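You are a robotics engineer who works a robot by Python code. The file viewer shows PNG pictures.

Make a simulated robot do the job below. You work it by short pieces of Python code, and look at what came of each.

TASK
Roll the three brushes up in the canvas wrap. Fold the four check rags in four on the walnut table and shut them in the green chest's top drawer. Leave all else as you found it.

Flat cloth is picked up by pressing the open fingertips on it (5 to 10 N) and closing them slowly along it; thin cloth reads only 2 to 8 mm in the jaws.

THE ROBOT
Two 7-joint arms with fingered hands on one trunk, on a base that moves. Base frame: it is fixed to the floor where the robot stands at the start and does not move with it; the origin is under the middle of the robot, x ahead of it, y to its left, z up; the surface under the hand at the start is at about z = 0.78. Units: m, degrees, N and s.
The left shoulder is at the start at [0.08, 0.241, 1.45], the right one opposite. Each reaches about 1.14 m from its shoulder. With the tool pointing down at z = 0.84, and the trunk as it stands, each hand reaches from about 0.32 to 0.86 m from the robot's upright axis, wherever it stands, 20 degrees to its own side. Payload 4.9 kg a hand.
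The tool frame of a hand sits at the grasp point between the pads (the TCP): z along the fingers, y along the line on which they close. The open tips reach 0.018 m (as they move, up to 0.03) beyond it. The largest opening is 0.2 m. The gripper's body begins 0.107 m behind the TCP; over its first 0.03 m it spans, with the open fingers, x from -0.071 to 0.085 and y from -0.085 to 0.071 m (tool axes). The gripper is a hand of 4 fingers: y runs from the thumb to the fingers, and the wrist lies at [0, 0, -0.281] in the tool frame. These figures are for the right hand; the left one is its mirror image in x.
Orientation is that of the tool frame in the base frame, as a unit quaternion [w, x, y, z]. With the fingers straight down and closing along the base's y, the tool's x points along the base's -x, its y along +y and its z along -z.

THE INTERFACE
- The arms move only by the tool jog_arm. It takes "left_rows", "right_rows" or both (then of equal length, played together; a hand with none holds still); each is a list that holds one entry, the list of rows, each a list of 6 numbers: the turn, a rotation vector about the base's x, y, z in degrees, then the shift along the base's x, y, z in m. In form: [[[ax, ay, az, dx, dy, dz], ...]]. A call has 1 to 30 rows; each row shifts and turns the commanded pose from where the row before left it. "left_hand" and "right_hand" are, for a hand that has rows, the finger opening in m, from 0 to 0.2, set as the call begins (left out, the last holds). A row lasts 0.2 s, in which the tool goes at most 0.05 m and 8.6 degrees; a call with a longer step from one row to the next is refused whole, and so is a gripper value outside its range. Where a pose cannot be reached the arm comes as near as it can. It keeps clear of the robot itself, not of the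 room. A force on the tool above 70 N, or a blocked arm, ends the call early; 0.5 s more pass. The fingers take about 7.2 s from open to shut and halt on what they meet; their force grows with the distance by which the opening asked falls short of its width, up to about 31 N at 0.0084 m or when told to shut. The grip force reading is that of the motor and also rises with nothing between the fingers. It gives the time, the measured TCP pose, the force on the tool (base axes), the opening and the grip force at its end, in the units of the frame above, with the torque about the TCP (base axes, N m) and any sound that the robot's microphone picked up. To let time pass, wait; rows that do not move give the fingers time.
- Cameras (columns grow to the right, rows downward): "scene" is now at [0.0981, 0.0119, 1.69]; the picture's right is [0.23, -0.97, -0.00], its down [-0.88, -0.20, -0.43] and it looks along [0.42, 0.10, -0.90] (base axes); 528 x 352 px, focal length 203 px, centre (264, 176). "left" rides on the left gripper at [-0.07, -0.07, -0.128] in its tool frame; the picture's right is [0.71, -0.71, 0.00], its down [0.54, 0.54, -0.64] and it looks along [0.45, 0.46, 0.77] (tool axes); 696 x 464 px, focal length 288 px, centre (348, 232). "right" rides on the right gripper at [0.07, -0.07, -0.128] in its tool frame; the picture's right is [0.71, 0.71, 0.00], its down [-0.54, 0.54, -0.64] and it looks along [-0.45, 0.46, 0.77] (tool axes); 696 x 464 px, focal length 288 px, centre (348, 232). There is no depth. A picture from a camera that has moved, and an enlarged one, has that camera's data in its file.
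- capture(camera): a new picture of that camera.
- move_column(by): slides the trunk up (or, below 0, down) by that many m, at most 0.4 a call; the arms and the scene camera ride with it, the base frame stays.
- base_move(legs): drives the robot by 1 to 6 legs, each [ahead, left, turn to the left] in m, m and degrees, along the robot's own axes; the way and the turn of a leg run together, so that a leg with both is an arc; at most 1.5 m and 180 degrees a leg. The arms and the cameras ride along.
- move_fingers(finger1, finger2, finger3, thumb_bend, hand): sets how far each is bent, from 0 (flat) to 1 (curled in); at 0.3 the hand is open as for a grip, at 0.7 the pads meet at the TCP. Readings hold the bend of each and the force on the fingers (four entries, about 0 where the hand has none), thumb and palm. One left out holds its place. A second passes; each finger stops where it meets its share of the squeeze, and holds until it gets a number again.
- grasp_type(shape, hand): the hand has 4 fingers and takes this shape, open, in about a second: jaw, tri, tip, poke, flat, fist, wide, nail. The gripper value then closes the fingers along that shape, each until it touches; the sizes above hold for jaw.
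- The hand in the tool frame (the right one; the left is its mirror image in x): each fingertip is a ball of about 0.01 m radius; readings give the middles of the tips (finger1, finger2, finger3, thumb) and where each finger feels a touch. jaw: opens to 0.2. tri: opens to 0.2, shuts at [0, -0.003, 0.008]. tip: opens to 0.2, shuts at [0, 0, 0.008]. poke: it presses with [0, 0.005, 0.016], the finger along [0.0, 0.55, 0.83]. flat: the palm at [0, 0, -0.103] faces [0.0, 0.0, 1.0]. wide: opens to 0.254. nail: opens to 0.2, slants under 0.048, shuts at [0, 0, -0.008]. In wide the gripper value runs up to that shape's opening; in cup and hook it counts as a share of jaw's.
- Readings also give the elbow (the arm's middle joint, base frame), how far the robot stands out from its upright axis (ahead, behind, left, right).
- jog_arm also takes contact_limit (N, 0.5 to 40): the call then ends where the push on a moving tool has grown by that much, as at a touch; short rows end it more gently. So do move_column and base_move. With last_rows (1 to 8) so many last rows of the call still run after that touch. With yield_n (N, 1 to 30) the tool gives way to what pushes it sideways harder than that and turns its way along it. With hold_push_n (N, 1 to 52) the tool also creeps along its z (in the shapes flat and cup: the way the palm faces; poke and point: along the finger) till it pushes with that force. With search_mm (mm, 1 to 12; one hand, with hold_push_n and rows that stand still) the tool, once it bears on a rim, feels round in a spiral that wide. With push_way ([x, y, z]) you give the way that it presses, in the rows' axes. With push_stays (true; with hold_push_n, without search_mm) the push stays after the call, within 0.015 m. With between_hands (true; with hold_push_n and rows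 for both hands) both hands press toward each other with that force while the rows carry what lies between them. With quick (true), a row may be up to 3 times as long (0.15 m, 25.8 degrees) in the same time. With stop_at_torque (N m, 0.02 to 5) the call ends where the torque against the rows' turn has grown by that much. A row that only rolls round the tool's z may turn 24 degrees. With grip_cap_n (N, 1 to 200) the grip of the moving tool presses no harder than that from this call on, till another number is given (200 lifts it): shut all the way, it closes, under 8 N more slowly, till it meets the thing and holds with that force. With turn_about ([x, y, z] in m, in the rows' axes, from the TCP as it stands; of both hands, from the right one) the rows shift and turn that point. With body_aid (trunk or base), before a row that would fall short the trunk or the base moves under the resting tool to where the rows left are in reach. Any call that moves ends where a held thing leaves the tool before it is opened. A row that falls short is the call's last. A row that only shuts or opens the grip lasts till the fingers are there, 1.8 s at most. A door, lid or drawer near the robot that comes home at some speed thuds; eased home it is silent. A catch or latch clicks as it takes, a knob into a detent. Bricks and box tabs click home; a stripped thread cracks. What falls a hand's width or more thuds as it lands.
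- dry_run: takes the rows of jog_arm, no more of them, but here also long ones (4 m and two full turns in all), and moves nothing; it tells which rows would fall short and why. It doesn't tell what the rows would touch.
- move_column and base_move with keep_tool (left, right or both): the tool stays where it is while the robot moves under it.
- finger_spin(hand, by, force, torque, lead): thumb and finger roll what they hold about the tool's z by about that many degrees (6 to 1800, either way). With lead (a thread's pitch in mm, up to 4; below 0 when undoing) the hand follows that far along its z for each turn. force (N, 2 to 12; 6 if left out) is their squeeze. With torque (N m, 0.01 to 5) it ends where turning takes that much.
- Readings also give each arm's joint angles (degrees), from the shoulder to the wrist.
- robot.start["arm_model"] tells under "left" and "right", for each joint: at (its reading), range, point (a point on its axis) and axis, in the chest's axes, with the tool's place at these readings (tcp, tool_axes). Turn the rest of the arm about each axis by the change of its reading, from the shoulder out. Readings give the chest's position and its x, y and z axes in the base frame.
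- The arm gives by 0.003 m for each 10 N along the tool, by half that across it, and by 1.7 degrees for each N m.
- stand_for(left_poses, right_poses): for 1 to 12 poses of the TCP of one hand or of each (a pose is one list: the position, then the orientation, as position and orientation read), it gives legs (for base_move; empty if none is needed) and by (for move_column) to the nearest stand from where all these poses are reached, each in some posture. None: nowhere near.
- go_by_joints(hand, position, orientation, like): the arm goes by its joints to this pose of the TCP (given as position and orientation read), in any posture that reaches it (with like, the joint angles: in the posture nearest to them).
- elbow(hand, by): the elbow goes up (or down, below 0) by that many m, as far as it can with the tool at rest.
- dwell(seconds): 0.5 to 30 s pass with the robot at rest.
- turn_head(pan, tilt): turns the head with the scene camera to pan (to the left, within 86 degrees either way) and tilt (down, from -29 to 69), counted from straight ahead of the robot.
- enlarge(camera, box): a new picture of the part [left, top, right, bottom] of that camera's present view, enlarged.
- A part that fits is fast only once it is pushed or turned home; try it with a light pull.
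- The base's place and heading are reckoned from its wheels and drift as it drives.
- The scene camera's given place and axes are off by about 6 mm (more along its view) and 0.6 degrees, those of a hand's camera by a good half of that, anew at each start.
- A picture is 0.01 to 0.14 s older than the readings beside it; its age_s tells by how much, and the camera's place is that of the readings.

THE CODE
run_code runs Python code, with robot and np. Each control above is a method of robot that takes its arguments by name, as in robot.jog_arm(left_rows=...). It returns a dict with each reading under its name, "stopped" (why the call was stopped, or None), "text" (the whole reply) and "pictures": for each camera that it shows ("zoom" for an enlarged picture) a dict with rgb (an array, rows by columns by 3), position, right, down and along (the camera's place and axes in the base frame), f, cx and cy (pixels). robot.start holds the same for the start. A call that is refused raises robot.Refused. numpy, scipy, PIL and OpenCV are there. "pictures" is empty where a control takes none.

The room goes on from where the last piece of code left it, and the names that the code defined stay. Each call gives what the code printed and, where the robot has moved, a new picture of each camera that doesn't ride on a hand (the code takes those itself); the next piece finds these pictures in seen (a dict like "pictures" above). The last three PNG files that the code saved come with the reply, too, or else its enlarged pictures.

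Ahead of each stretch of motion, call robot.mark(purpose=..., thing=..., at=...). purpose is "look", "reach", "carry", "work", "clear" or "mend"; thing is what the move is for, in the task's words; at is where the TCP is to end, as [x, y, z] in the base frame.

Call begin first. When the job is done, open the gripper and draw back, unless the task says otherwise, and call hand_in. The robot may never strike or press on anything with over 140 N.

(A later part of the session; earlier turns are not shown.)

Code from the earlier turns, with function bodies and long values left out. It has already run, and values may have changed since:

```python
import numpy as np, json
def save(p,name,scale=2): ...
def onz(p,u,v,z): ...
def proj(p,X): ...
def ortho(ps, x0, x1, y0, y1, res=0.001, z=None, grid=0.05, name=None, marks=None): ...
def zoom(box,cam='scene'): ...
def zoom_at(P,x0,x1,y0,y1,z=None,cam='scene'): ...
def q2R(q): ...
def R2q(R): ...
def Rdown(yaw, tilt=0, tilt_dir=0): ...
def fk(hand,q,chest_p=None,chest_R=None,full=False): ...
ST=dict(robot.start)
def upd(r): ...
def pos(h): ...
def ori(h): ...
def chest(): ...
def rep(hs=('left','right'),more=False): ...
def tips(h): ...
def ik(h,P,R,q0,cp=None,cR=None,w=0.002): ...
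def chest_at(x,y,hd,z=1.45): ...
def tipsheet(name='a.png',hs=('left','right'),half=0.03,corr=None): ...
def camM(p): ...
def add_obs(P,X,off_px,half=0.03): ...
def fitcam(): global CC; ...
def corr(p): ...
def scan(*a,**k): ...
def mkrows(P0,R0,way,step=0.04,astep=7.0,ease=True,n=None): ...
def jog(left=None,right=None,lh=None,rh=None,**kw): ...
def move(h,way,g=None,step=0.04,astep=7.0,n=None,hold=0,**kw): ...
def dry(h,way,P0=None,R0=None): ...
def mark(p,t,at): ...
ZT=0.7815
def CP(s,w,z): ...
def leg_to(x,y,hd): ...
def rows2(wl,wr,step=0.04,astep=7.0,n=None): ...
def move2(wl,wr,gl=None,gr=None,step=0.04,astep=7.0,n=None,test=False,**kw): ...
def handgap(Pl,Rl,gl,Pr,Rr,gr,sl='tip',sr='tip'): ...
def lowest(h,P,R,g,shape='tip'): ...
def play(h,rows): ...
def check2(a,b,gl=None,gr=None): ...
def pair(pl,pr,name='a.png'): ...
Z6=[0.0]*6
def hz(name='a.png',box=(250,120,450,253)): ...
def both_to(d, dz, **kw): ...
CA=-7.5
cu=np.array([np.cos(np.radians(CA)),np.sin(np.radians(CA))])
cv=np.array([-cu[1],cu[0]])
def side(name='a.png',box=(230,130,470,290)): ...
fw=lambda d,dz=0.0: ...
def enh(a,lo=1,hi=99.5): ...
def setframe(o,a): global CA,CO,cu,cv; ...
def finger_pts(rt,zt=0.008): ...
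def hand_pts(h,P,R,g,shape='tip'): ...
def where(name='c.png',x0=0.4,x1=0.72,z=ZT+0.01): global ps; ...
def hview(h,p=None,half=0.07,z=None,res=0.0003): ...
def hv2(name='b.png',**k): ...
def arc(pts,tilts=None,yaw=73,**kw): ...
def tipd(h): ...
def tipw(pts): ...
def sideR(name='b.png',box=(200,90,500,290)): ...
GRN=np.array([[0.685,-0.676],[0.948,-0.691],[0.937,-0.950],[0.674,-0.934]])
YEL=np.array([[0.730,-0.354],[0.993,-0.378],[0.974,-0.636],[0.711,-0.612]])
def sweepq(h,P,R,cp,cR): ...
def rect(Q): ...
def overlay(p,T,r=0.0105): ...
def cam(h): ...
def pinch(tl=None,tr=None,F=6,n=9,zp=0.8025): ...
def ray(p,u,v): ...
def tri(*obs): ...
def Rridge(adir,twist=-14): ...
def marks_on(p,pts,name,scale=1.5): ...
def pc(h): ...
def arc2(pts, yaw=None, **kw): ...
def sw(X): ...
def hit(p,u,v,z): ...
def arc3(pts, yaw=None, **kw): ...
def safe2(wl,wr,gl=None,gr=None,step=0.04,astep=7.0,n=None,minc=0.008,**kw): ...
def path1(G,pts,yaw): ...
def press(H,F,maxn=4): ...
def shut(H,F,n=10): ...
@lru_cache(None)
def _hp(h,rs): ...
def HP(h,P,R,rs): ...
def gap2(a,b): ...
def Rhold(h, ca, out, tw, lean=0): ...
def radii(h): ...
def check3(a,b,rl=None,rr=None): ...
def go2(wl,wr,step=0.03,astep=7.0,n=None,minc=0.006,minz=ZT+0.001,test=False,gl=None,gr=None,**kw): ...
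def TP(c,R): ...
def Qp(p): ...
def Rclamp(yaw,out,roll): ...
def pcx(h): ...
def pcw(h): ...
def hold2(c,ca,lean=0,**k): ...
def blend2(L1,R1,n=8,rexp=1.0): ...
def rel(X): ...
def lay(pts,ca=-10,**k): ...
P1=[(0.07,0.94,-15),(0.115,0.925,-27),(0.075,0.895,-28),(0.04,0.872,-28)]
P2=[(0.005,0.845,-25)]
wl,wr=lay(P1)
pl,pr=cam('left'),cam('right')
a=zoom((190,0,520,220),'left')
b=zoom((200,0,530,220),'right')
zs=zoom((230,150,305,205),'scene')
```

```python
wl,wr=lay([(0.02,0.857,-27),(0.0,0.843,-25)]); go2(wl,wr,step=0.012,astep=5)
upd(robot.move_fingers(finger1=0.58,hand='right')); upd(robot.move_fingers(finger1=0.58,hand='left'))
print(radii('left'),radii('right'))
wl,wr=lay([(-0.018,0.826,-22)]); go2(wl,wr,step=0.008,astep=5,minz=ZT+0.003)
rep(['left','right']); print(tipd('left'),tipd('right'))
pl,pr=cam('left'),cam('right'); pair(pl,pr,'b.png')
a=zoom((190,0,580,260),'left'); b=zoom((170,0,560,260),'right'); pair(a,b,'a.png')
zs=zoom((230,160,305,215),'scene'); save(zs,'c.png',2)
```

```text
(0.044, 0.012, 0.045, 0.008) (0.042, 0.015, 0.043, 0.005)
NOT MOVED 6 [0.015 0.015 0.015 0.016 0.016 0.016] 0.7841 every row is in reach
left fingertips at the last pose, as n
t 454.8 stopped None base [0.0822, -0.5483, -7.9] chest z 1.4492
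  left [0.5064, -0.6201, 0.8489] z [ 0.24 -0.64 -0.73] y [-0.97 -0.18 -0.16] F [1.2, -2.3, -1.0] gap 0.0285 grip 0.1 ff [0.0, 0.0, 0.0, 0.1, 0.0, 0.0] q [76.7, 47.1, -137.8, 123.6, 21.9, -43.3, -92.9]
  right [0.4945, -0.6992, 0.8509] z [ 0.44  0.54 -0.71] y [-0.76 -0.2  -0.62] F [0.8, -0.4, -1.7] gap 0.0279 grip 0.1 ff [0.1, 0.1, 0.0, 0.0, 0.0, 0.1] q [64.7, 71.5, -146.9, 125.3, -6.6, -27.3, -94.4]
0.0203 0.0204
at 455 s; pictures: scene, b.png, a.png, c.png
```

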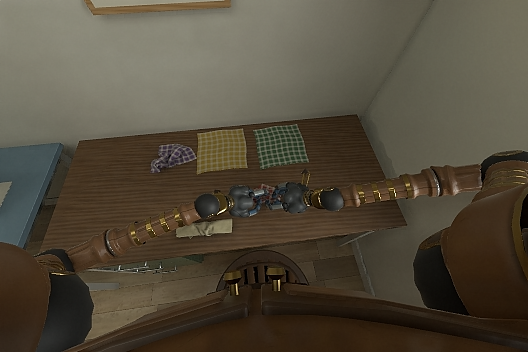

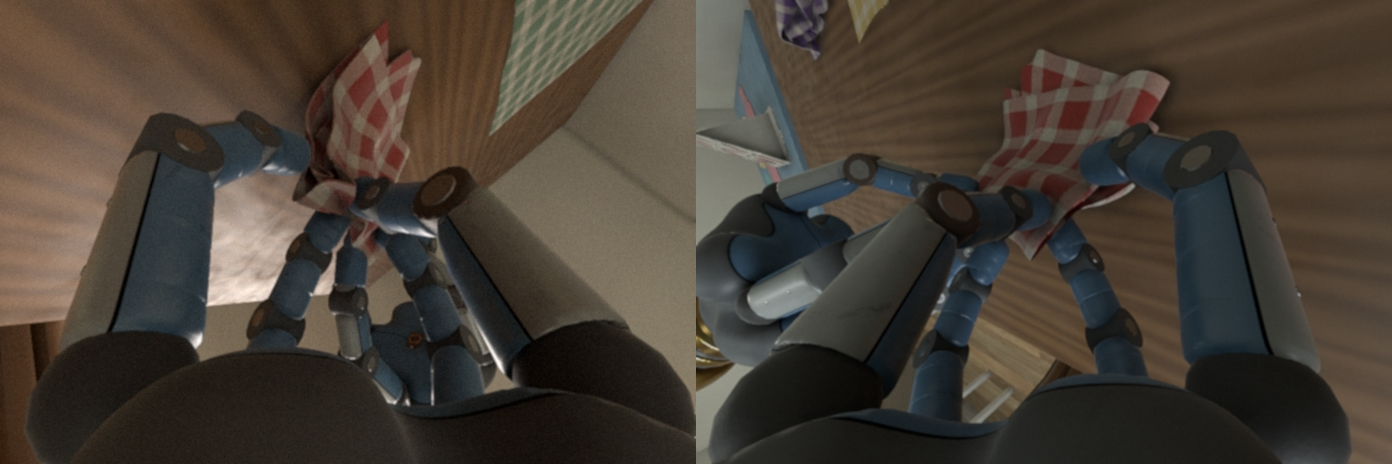

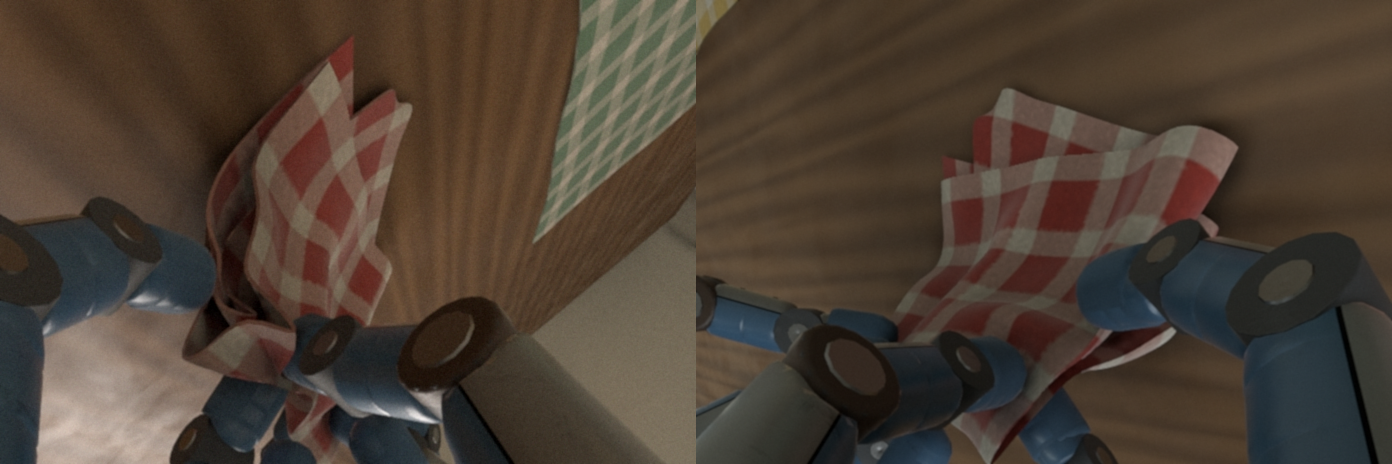

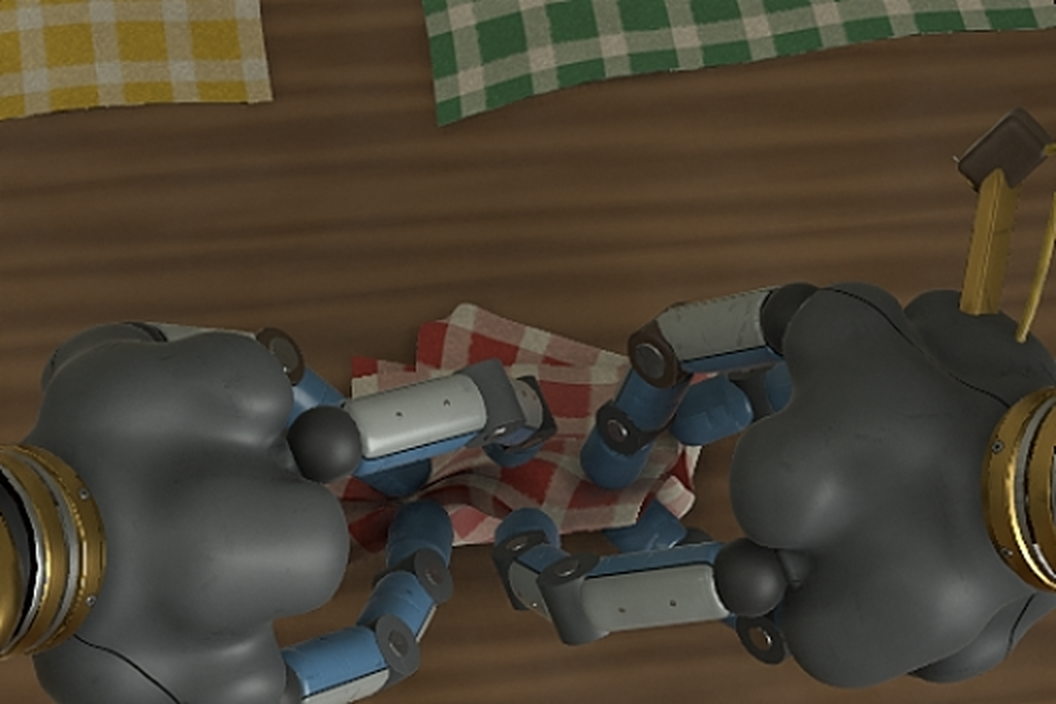

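```python
wl,wr=lay([(-0.022,0.828,-20)]); go2(wl,wr,step=0.008,astep=5,minz=ZT+0.003)
print(check3([Z6],[Z6],(0.044,0.032,0.045,0.02),(0.042,0.032,0.043,0.02)))
mark('clear','red check rag',list(pos('left')+[0,0.08,0.06]))
upd(robot.move_fingers(finger2=0.61,thumb_bend=0.66,hand='right')); upd(robot.move_fingers(finger2=0.61,thumb_bend=0.66,hand='left'))
rep(['left','right'],True)
pl,pr=cam('left'),cam('right'); pair(pl,pr,'b.png')
a=zoom((190,0,580,260),'left'); b=zoom((170,0,560,260),'right'); pair(a,b,'a.png')
zs=zoom((230,160,305,215),'scene'); save(zs,'c.png',2)
```

```text
(array([0.014]), 0.7872)
t 458.5 stopped None base [0.0822, -0.5483, -7.9] chest z 1.4493
  left [0.4862, -0.6167, 0.8349] z [ 0.17 -0.63 -0.76] y [-0.98 -0.17 -0.08] F [1.2, -1.3, 0.6] gap 0.0316 grip 0.0 ff [0.0, 0.0, 0.0, 0.0, 0.0, 0.0] q [75.8, 47.7, -138.4, 122.9, 26.2, -43.8, -92.0]
    tips [[-0.0422, 0.0, 0.0082], [0.0005, 0.0329, 0.0083], [0.0446, -0.0001, 0.0074], [-0.0003, -0.0182, 0.0081]] bend [0.57, 0.61, 0.56, 0.66] T [0.23, 0.43, 0.12] elbow [0.331, -0.046, 1.125]
  right [0.474, -0.6953, 0.8351] z [ 0.37  0.56 -0.74] y [-0.81 -0.19 -0.56] F [3.0, -0.7, 1.0] gap 0.0319 grip 0.1 ff [0.0, 0.0, 0.0, 0.0, 0.0, 0.0] q [66.6, 69.7, -147.0, 124.1, 4.2, -25.0, -103.3]
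    tips [[0.0417, 0.0007, 0.0079], [-0.0001, 0.0319, 0.0077], [-0.0432, 0.0, 0.0096], [0.0007, -0.0202, 0.0079]] bend [0.57, 0.61, 0.57, 0.66] T [-0.15, 0.42, 0.55] elbow [0.253, -1.186, 1.262]
at 459 s; pictures: scene, b.png, a.png, c.png
```

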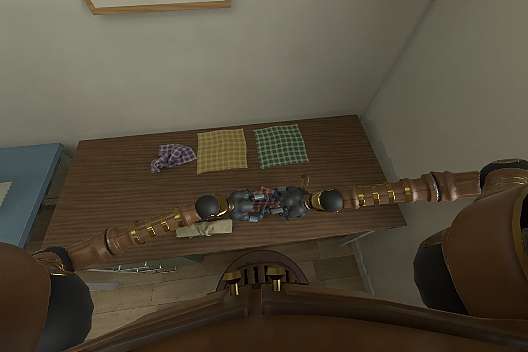

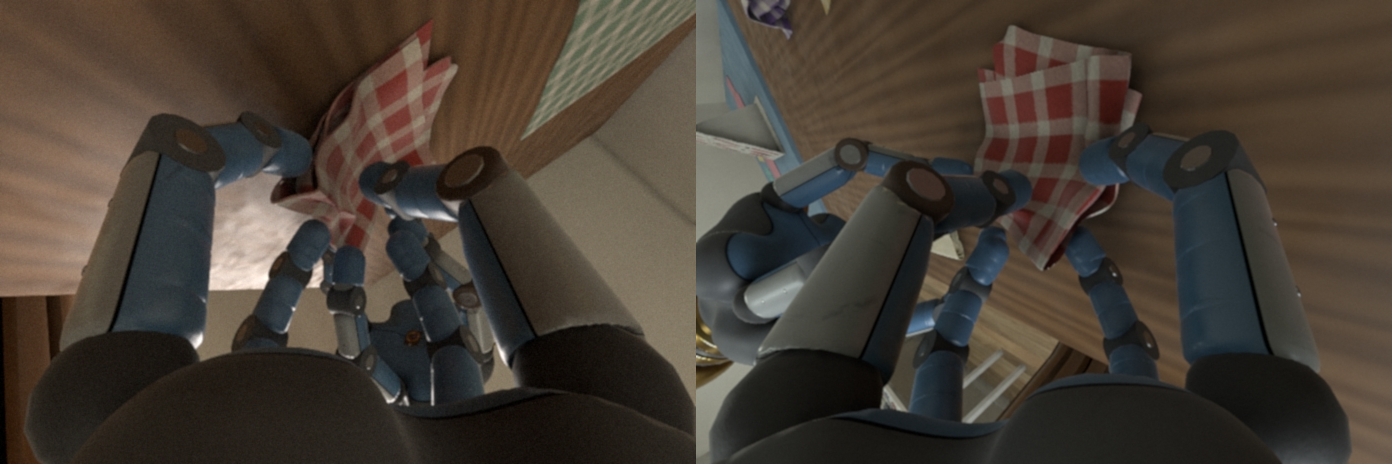

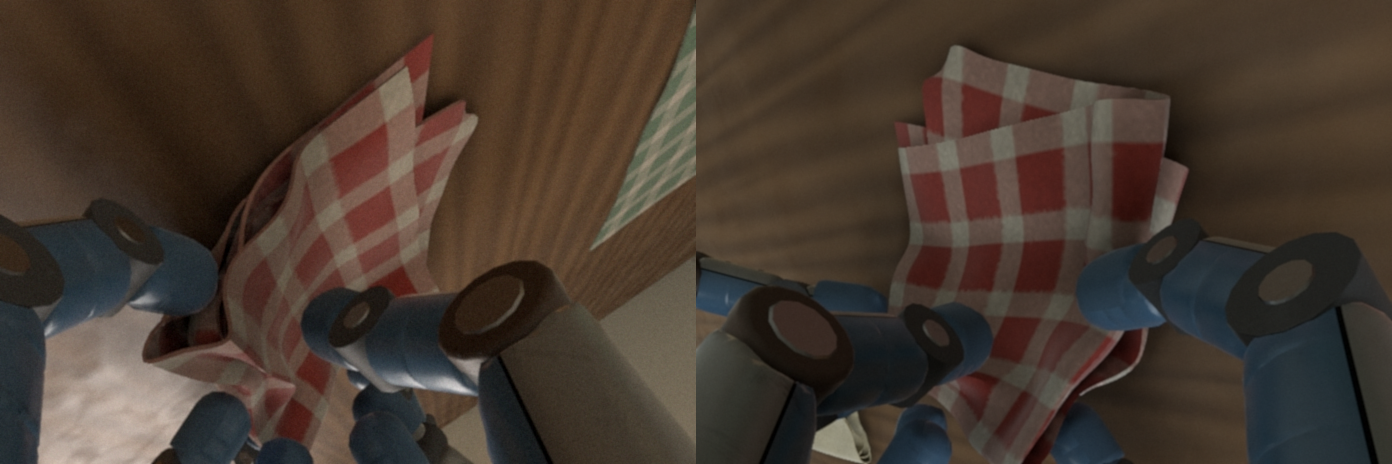

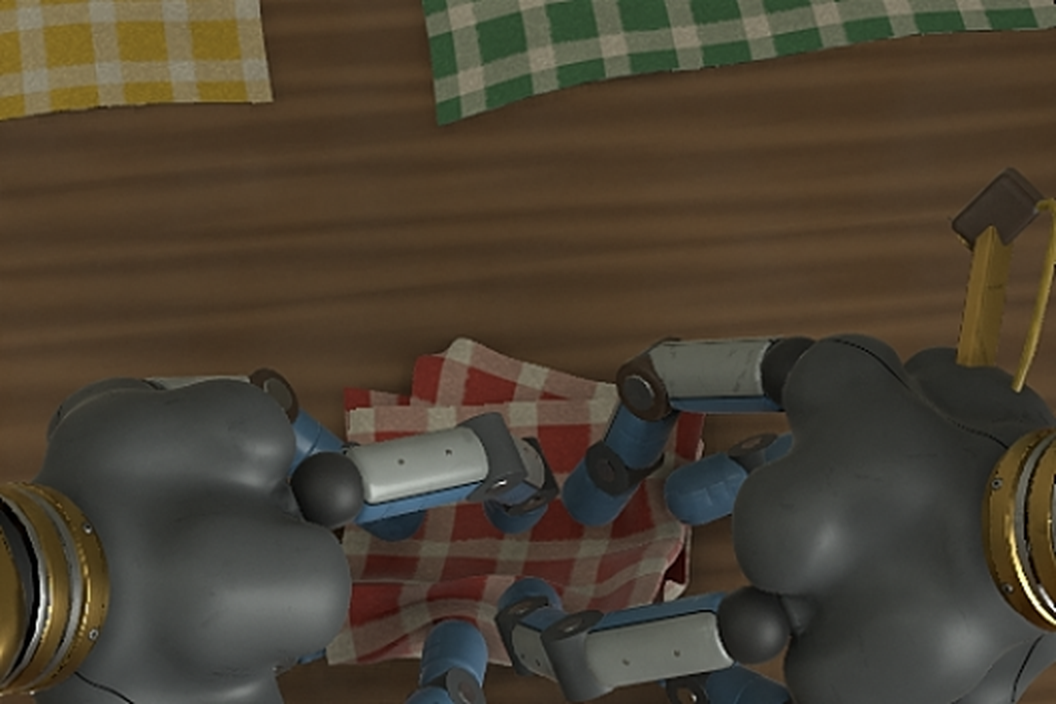

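```python
u3=np.array([*cu,0]); v3=np.array([*cv,0]); up=np.array([0,0,1.0])
PL,PR=pos('left'),pos('right')
wl=[(PL-u3*0.028+v3*0.012+up*0.002,ori('left')),(PL-u3*0.035+v3*0.045+up*0.03,ori('left')),(PL+u3*0.06+v3*0.10+up*0.10,Rhold('left',-10,15,5))]
wr=[(PR-u3*0.028-v3*0.012+up*0.002,ori('right')),(PR-u3*0.035-v3*0.045+up*0.03,ori('right')),(PR+u3*0.08-v3*0.12+up*0.10,Rhold('right',-10,15,5))]
mark('clear','red check rag',list(wl[-1][0]))
go2(wl,wr,step=0.02,astep=6)
rep(['left','right'],True)
ps=scan(0.38,0.66,-0.80,-0.52,0.15)
ortho(ps,0.38,0.66,-0.80,-0.52,res=0.0004,name='a.png',z=ZT+0.006,grid=0.02)
pl,pr=cam('left'),cam('right'); pair(pl,pr,'b.png')
```

```text
t 461.9 stopped None base [0.0822, -0.5483, -7.9] chest z 1.4486
  left [0.5622, -0.5288, 0.9351] z [-0.05 -0.26 -0.96] y [-1.    0.09  0.03] F [-1.2, -2.2, 0.9] gap 0.0316 grip 0.1 ff [0.1, 0.0, 0.0, 0.1, 0.0, 0.0] q [52.6, 71.8, -115.4, 124.9, 64.3, -66.3, -99.2]
    tips [[-0.0422, 0.0, 0.0082], [0.0005, 0.0329, 0.0083], [0.0446, -0.0001, 0.0074], [-0.0003, -0.0182, 0.0081]] bend [0.57, 0.61, 0.56, 0.66] T [0.44, -0.24, 0.27] elbow [0.513, -0.054, 1.293]
  right [0.5313, -0.8272, 0.9359] z [ 0.04  0.25 -0.97] y [-1.    0.09 -0.02] F [0.4, 0.4, -0.9] gap 0.0319 grip 0.0 ff [0.0, 0.0, 0.0, 0.0, 0.1, 0.1] q [65.3, 80.5, -120.1, 125.2, 70.1, -58.4, -119.1]
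    tips [[0.0417, 0.0007, 0.0079], [-0.0001, 0.0319, 0.0077], [-0.0432, 0.0, 0.0096], [0.0007, -0.0202, 0.0079]] bend [0.57, 0.61, 0.57, 0.66] T [-0.12, -0.01, 0.13] elbow [0.283, -1.208, 1.354]
at 462 s; pictures: scene, a.png, b.png
```

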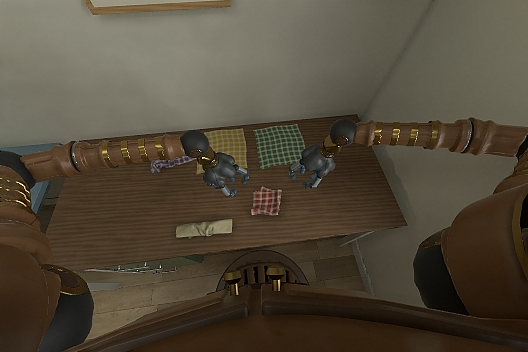

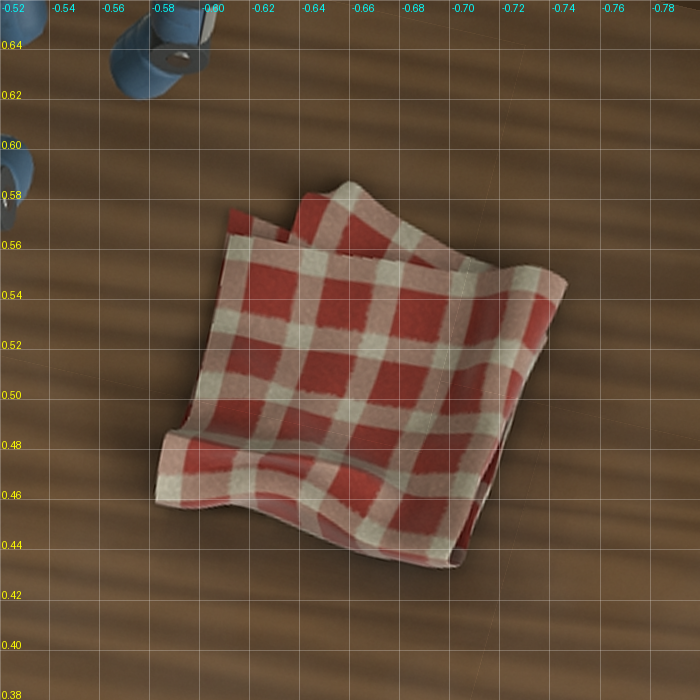

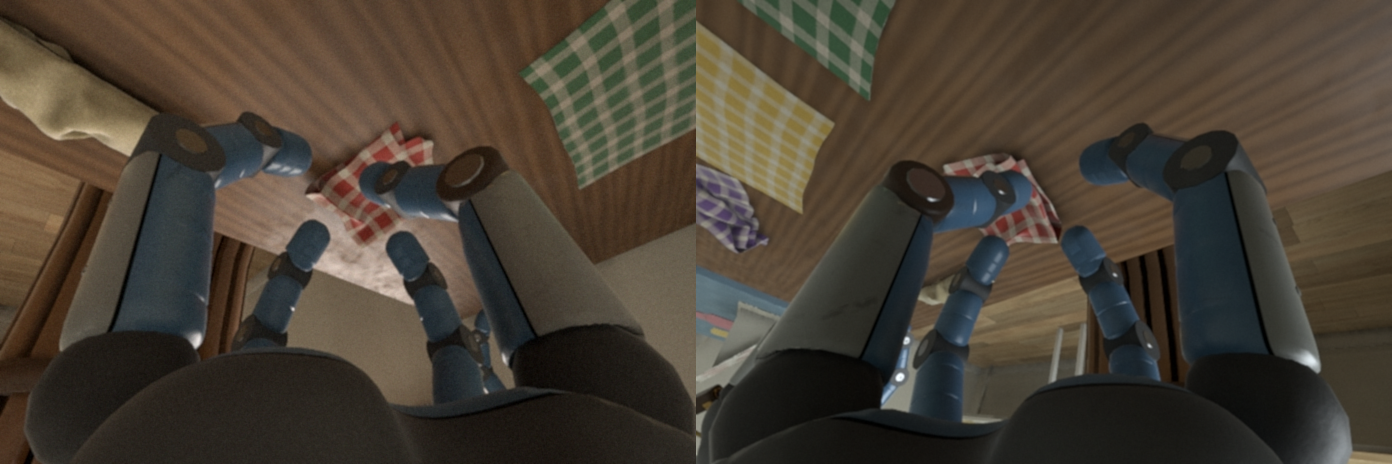

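```python
a=zoom((285,110,465,260),'left'); b=zoom((230,135,400,255),'right'); pair(a,b,'a.png')
ps=scan(0.62,1.02,-1.0,-0.32,0.15)
im=ortho(ps,0.62,1.02,-1.0,-0.32,res=0.0005,name='b.png',z=ZT+0.001,grid=0.02,marks=list(GRN)+list(YEL))
```

```text
at 462 s; pictures: a.png, b.png
```

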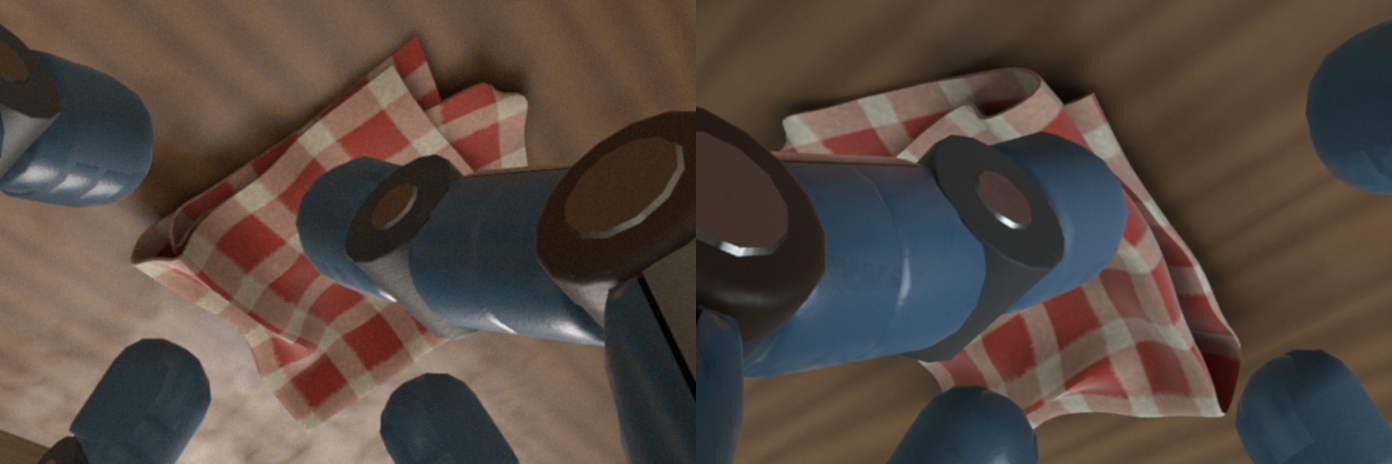

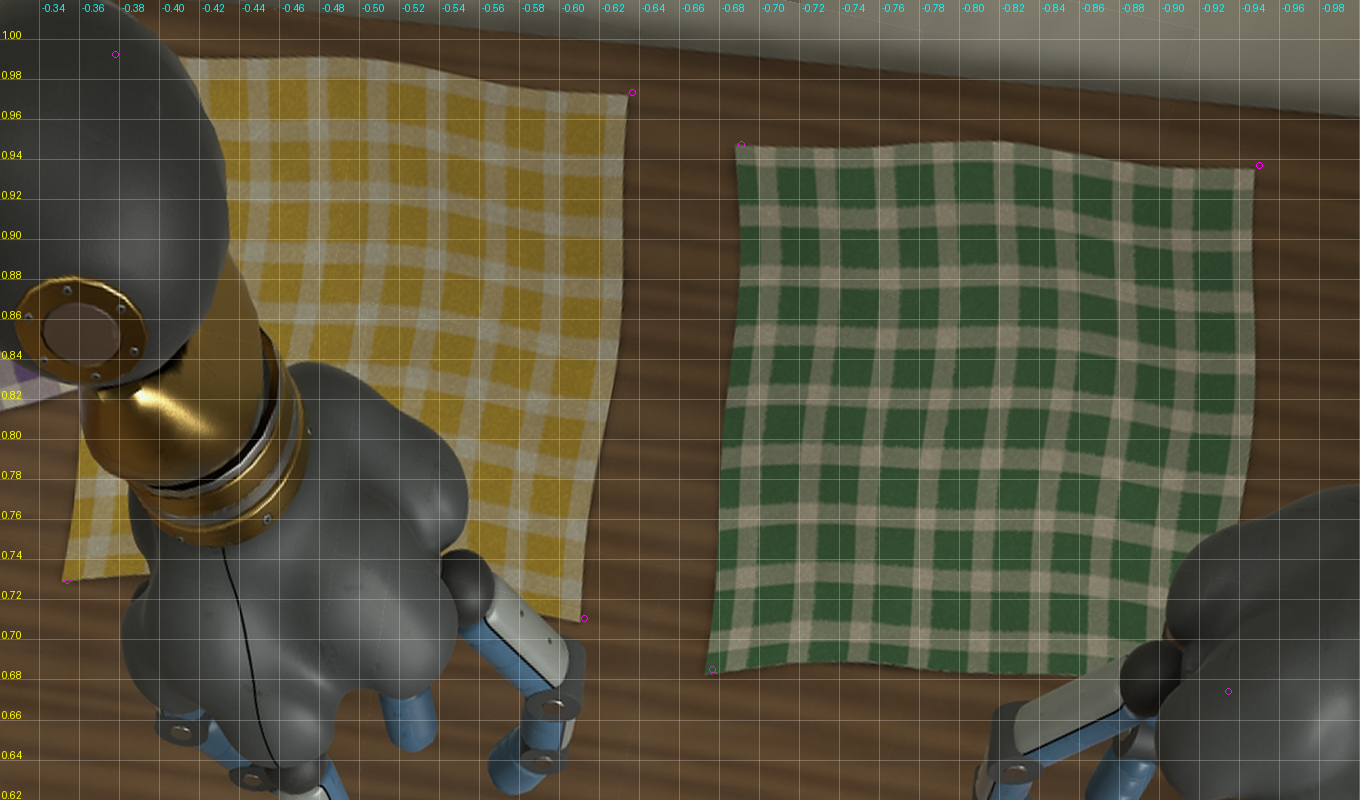

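```python
GL=np.array([0.819,-0.713]); GR=np.array([0.8095,-0.917]); CAg=np.degrees(np.arctan2(*(GL-GR)[::-1]))-90; print(CAg)
YAW=CAg+76
wl=[(np.array([0.74,-0.62,0.91]),Rdown(YAW+3)),(np.array([*GL,0.845]),Rdown(YAW))]
wr=[(np.array([0.72,-0.92,0.91]),Rdown(YAW+3)),(np.array([*GR,0.845]),Rdown(YAW))]
a_,b_=rows2(wl,wr,0.025,6,None)
for rs_ in (0.044,0.08,0.115,0.146): print(rs_,check3(a_,b_,(rs_,.036,rs_,.036),(rs_,.036,rs_,.036)))
setframe((GL+GR)/2,CAg); G0l,G0r=np.array([*GL,0]),np.array([*GR,0])
pts=[(0,0.80,0),(0,0.935,0),(-0.05,0.89,-15),(-0.13,0.815,-20)]
wl2=[(np.array([*(GL+cu*d),z]),Rdown(YAW,-t,CA)) for d,z,t in pts]; wr2=[(np.array([*(GR+cu*d),z]),Rdown(YAW,-t,CA)) for d,z,t in pts]
print(move2(wl+wl2,wr+wr2,step=0.05,test=True)[:600])
```

```text
-2.666259540919313
0.044 (array([0.15 , 0.146, 0.142, 0.138, 0.134, 0.131, 0.127, 0.124, 0.121,
       0.115, 0.102, 0.087, 0.072, 0.058, 0.048, 0.043]), 0.827)
0.08 (array([0.102, 0.099, 0.097, 0.094, 0.092, 0.091, 0.089, 0.088, 0.087,
       0.082, 0.069, 0.055, 0.042, 0.032, 0.027, 0.026]), 0.827)
0.115 (array([0.054, 0.052, 0.05 , 0.049, 0.048, 0.048, 0.047, 0.048, 0.048,
       0.047, 0.038, 0.028, 0.023, 0.023, 0.025, 0.024]), 0.827)
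0.146 (array([ 0.004,  0.   , -0.003, -0.004, -0.004, -0.002,  0.001,  0.005,
        0.009,  0.015,  0.017,  0.019,  0.021,  0.022,  0.024,  0.025]), 0.827)
every row is in reach
left fingertips at the last pose, as now bent (base frame): [[0.704, -0.666, 0.81], [0.664, -0.698, 0.796], [0.68, -0.75, 0.803], [0.709, -0.712, 0.813]]
right fingertips at the last pose, as now bent (base frame): [[0.671, -0.951, 0.803], [0.654, -0.902, 0.796], [0.695, -0.87, 0.809], [0.701, -0.917, 0.813]]
at 462 s; pictures: scene
```

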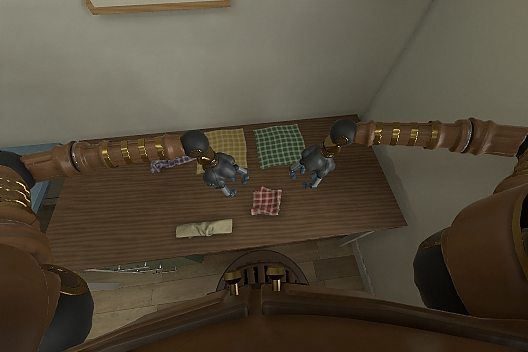

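```python
wl=[(np.array([0.755,-0.66,0.90]),Rdown(YAW-2))]; wr=[(np.array([0.745,-0.915,0.90]),Rdown(YAW-2))]
mark('reach','green check rag',[*GL,0.80])
go2(wl,wr,step=0.035,astep=6)
wl=[(np.array([*GL,0.84]),Rdown(YAW))]; wr=[(np.array([*GR,0.84]),Rdown(YAW))]
a_,b_=rows2(wl,wr,0.012,6,None)
cs=[check3(a_,b_,(rs_,.036,rs_,.036),(rs_,.036,rs_,.036))[0].min() for rs_ in (0.044,0.08,0.115,0.146)]; print(cs,len(a_))
if min(cs)>0.012: jog(left=a_,right=b_,lh=0.05,rh=0.05)
rep(['left','right'],True); print(ST['left_shape'],ST['right_shape'])
hv2('c.png',half=0.17,res=0.0005)
```

```text
[np.float64(0.043), np.float64(0.026), np.float64(0.024), np.float64(0.025)] 11
t 467.6 stopped None base [0.0822, -0.5483, -7.9] chest z 1.4495
  left [0.819, -0.7125, 0.84] z [ 0.01 -0.   -1.  ] y [-0.96  0.28 -0.01] F [0.3, -2.0, 0.4] gap 0.0493 grip 0.0 ff [0.0, 0.0, 0.1, 0.0, 0.0, 0.0] q [4.3, 68.8, -101.2, 54.7, 77.8, -68.6, -133.6]
    tips [[-0.1467, 0.0006, -0.0139], [0.0005, 0.0353, 0.0084], [0.1448, -0.0001, -0.0122], [0.0001, -0.0332, 0.0081]] bend [0.0, 0.6, 0.0, 0.6] T [0.42, -0.04, 0.2] elbow [0.599, -0.389, 1.281]
  right [0.8091, -0.9167, 0.8393] z [-0.    0.01 -1.  ] y [-0.96  0.29  0.  ] F [0.1, -0.1, 0.3] gap 0.0502 grip 0.1 ff [0.0, 0.0, 0.1, 0.0, 0.0, 0.0] q [35.0, 73.5, -111.3, 67.0, 82.1, -64.0, -134.3]
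    tips [[0.1446, -0.0002, -0.0118], [0.0004, 0.0353, 0.0079], [-0.1463, 0.0, -0.0139], [0.0, -0.035, 0.0071]] bend [0.0, 0.6, 0.0, 0.6] T [-0.34, 0.09, 0.13] elbow [0.46, -1.06, 1.308]
tip tip
at 468 s; pictures: scene, c.png
```

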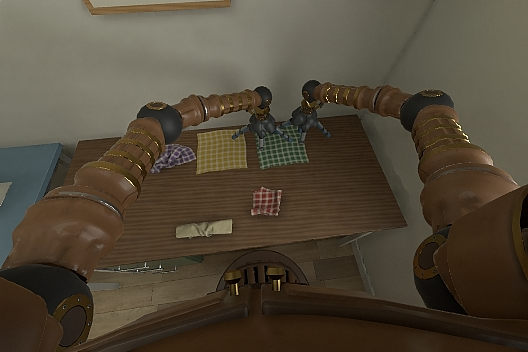

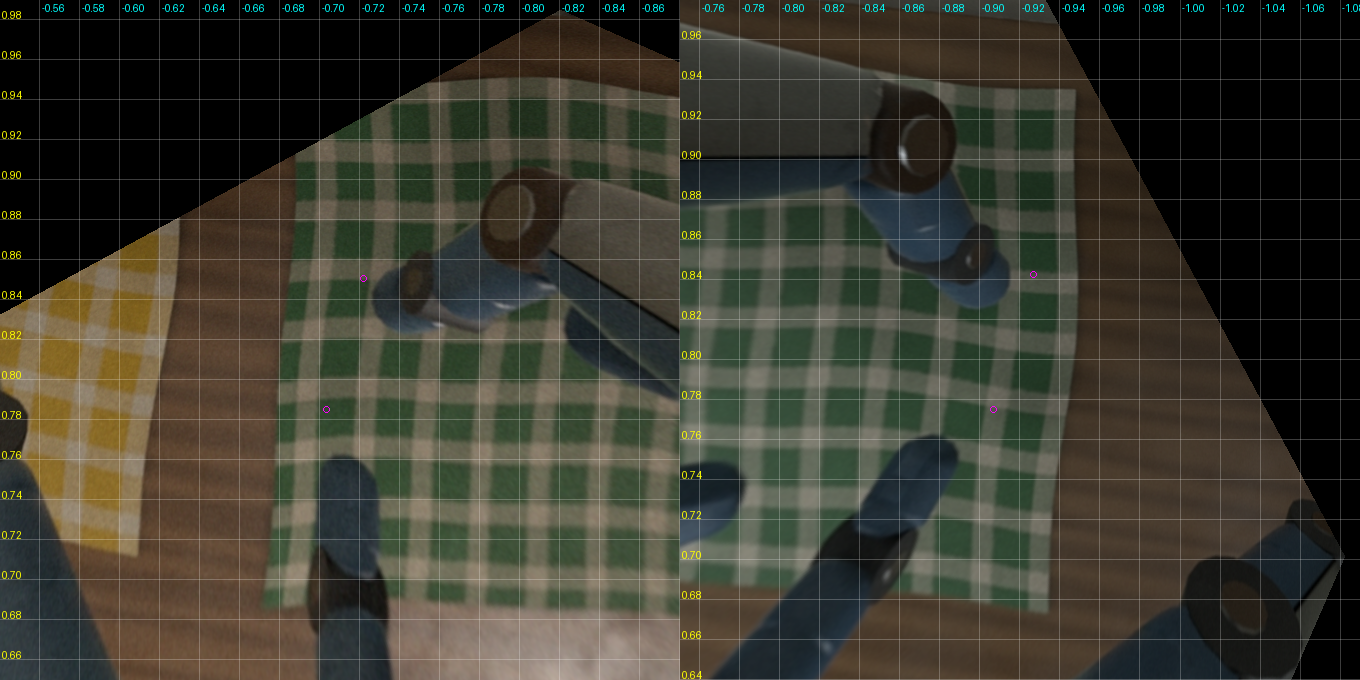

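```python
GL=np.array([0.8195,-0.713]); GR=np.array([0.807,-0.917])
def pinch2(tl,tr,F=7,zp=0.801,n=9):
    H=[h for h,t in (('left',tl),('right',tr)) if t is not None]
    rows={h:mkrows(pos(h),ori(h),[(np.array([t[0],t[1],zp]),ori(h))],n=max(4,int(np.ceil((pos(h)[2]-zp)/0.009)))) for h,t in (('left',tl),('right',tr)) if t is not None}
    m=max(len(v) for v in rows.values()); jog(**rows)
    press(H,F); shut(H,F,n)
pinch2(GL,GR)
G0l,G0r=pos('left').copy(),pos('right').copy()
mark('work','green check rag',[*G0l[:2],0.94])
arc([(0,0.83)],yaw=YAW,step=0.01)
rep(['left','right']); print(tipd('left'),tipd('right'))
hz('a.png',(230,100,470,260))
```

```text
pressed [('left', 0.7994, 7.2), ('right', 0.7997, 7.4)] 0
shut [('left', 0.8011, 7.0, 0.0188, 31.3), ('right', 0.8012, 5.9, 0.0175, 31.0)]
t 476.7 stopped None base [0.0822, -0.5483, -7.9] chest z 1.4496
  left [0.8196, -0.7117, 0.8268] z [-0.  0. -1.] y [-0.96  0.29  0.  ] F [-0.7, -2.0, 0.7] gap 0.0 grip 31.0 ff [0.1, 0.0, 0.0, 0.0, 0.1, 0.0] q [3.1, 67.8, -101.1, 51.9, 78.2, -68.0, -135.7]
  right [0.8077, -0.9167, 0.8273] z [-0.   -0.01 -1.  ] y [-0.96  0.29 -0.  ] F [0.5, -1.4, -1.5] gap 0.0 grip 30.8 ff [0.0, 0.0, 0.0, 0.0, 0.0, 0.0] q [34.2, 72.6, -111.7, 65.8, 81.2, -63.7, -134.0]
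0.0188 0.0175
at 477 s; pictures: scene, a.png
```

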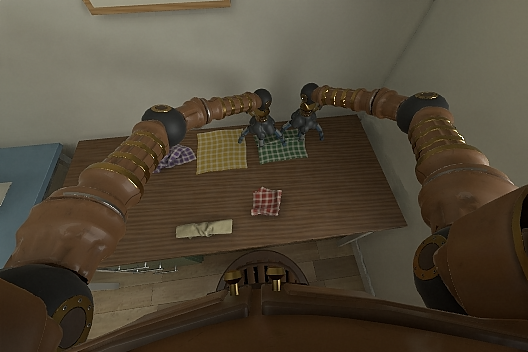

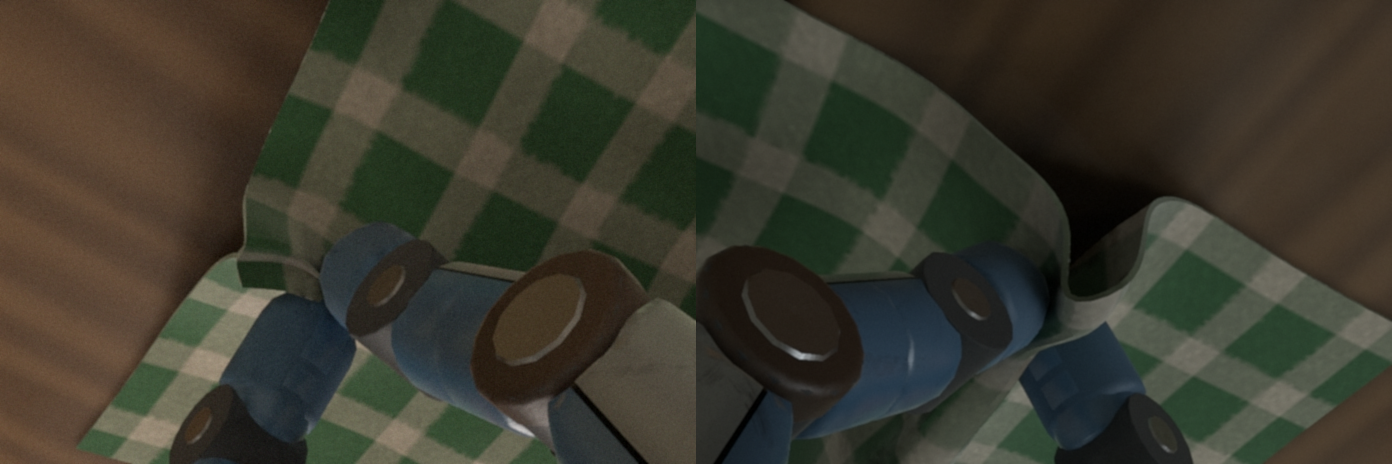

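```python
arc([(0.005,0.90),(0.015,0.937)],yaw=YAW,step=0.018)
print(tipd('left'),tipd('right'),ST['left_finger_force'],ST['right_finger_force'])
a=zoom((230,80,455,230),'left'); b=zoom((255,70,480,220),'right'); pair(a,b,'a.png')
zs=zoom((245,120,335,180),'scene'); save(zs,'c.png',2)
```

```text
0.0188 0.0175 31.5 31.2
at 479 s; pictures: scene, a.png, c.png
```

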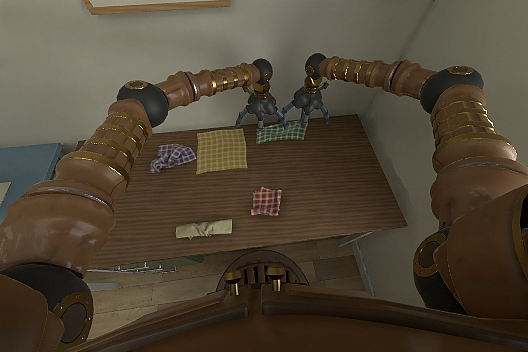

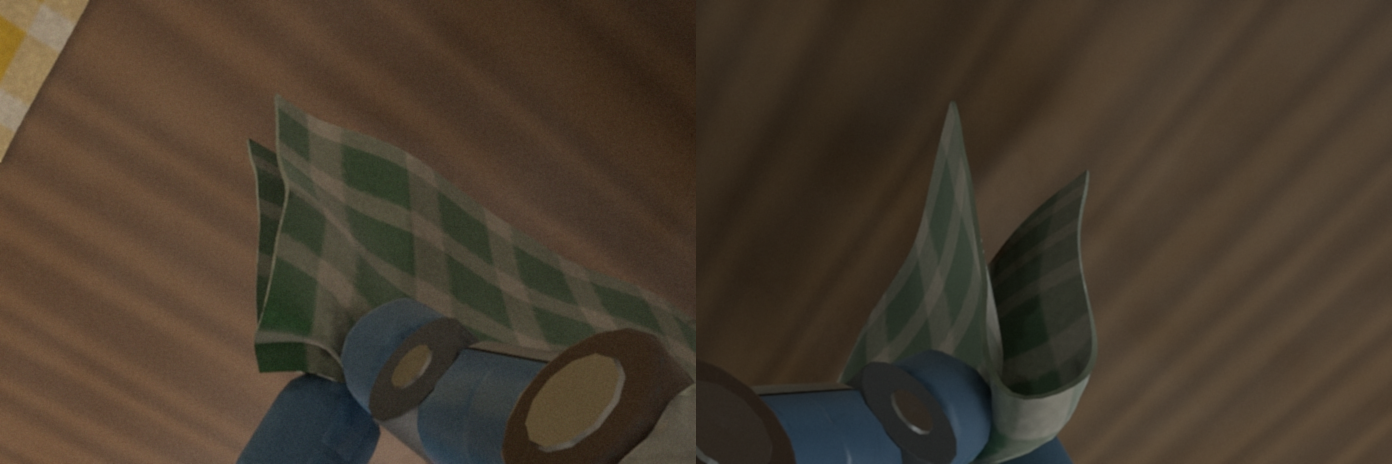

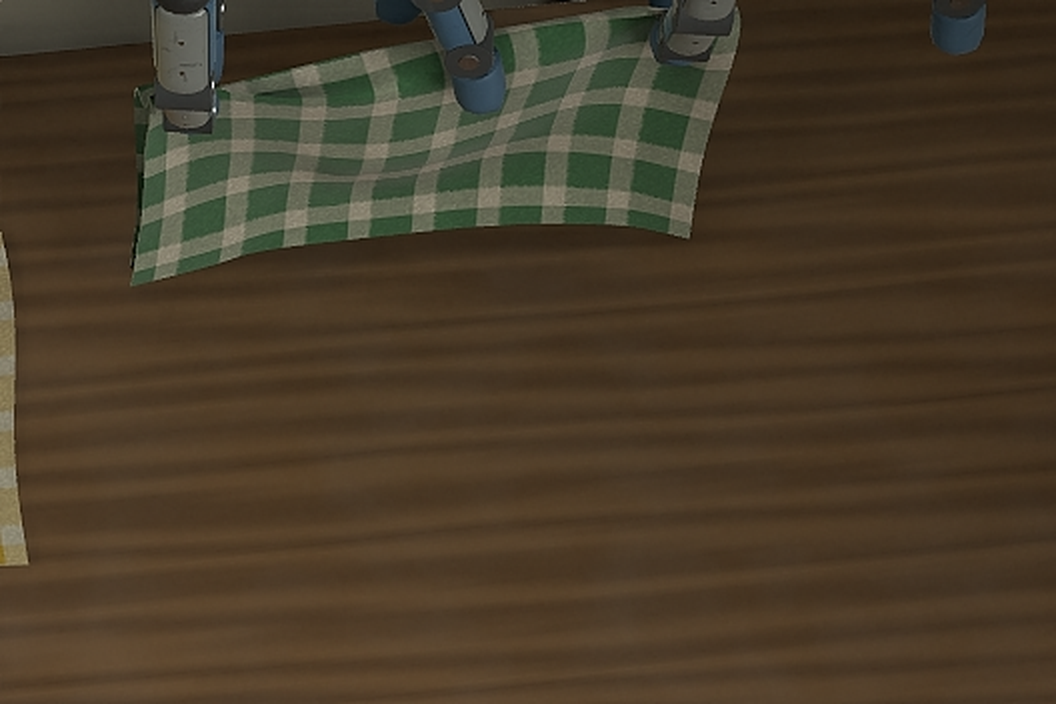

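```python
S=corr(zs); setframe(G0l[:2],CAg)
print('near L',rel(tri((S,131/2,286/2),(a,248,140))[0]),'near R',rel(tri((S,690/2,238/2),(b,392,170))[0]))
for nm,p_,uv in (('far L',a,(277,96)),('far R',b,(257,100))): print(nm,[rel(hit(p_,*uv,z)) for z in (0.80,0.82)])
mark('work','green check rag',[*(G0l[:2]-cu*0.125),0.815])
arc([(0.005,0.928),(-0.025,0.905),(-0.06,0.875)],[-14,-20,-20],yaw=YAW,step=0.016)
print(tipd('left'),tipd('right'))
a=zoom((200,40,500,240),'left'); b=zoom((200,30,500,230),'right'); pair(a,b,'a.png')
```

```text
near L [0.004 0.032 0.809] near R [-0.011 -0.227  0.805]
far L [array([0.016, 0.03 , 0.8  ]), array([0.023, 0.031, 0.82 ])]
far R [array([ 0.031, -0.221,  0.8  ]), array([ 0.034, -0.227,  0.82 ])]
0.0188 0.0175
at 482 s; pictures: scene, a.png
```

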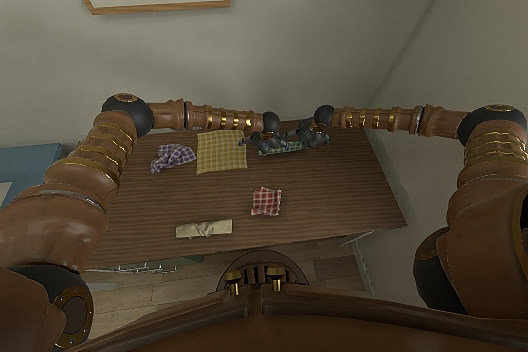

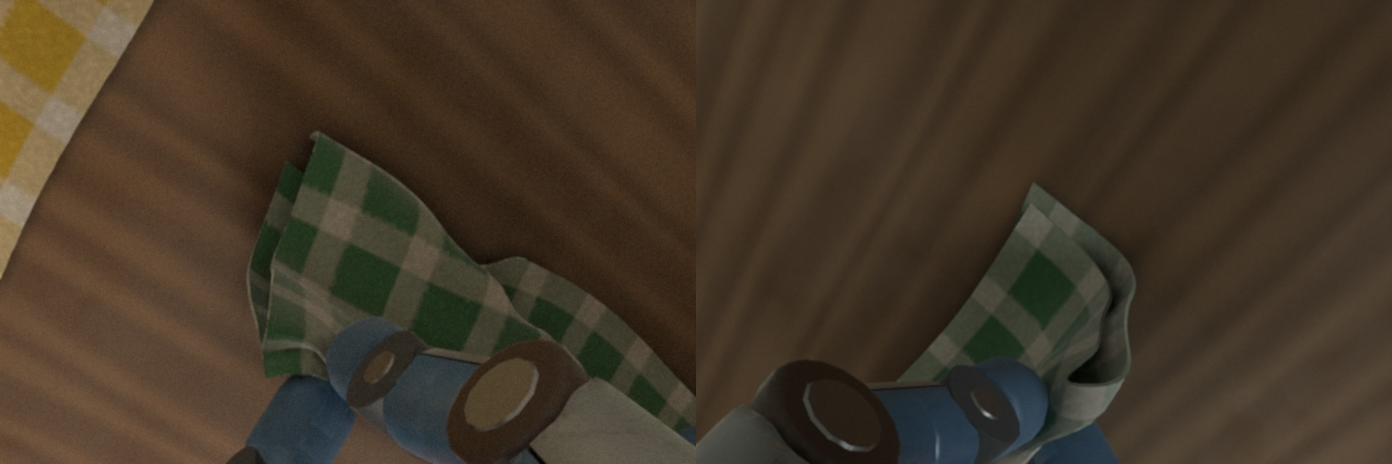

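```python
print(rel(hit(a,287,162,ZT+0.002)),rel(hit(a,315,132,ZT+0.008)),rel(hit(a,520,258,ZT+0.004)),rel(hit(b,337,183,ZT+0.002)),rel(hit(b,333,205,ZT+0.005)),rel(pc('left')),rel(pc('right')))
a2=zoom((290,80,440,180),'left'); save(a2,'a.png',1.5)
pl,pr=cam('left'),cam('right'); pair(pl,pr,'b.png')
```

```text
[-0.013  0.032  0.784] [-0.001  0.029  0.79 ] [ 0.001 -0.057  0.786] [-0.012 -0.228  0.784] [-0.015 -0.222  0.786] [-0.058  0.001  0.867] [-0.06  -0.204  0.867]
at 482 s; pictures: a.png, b.png
```

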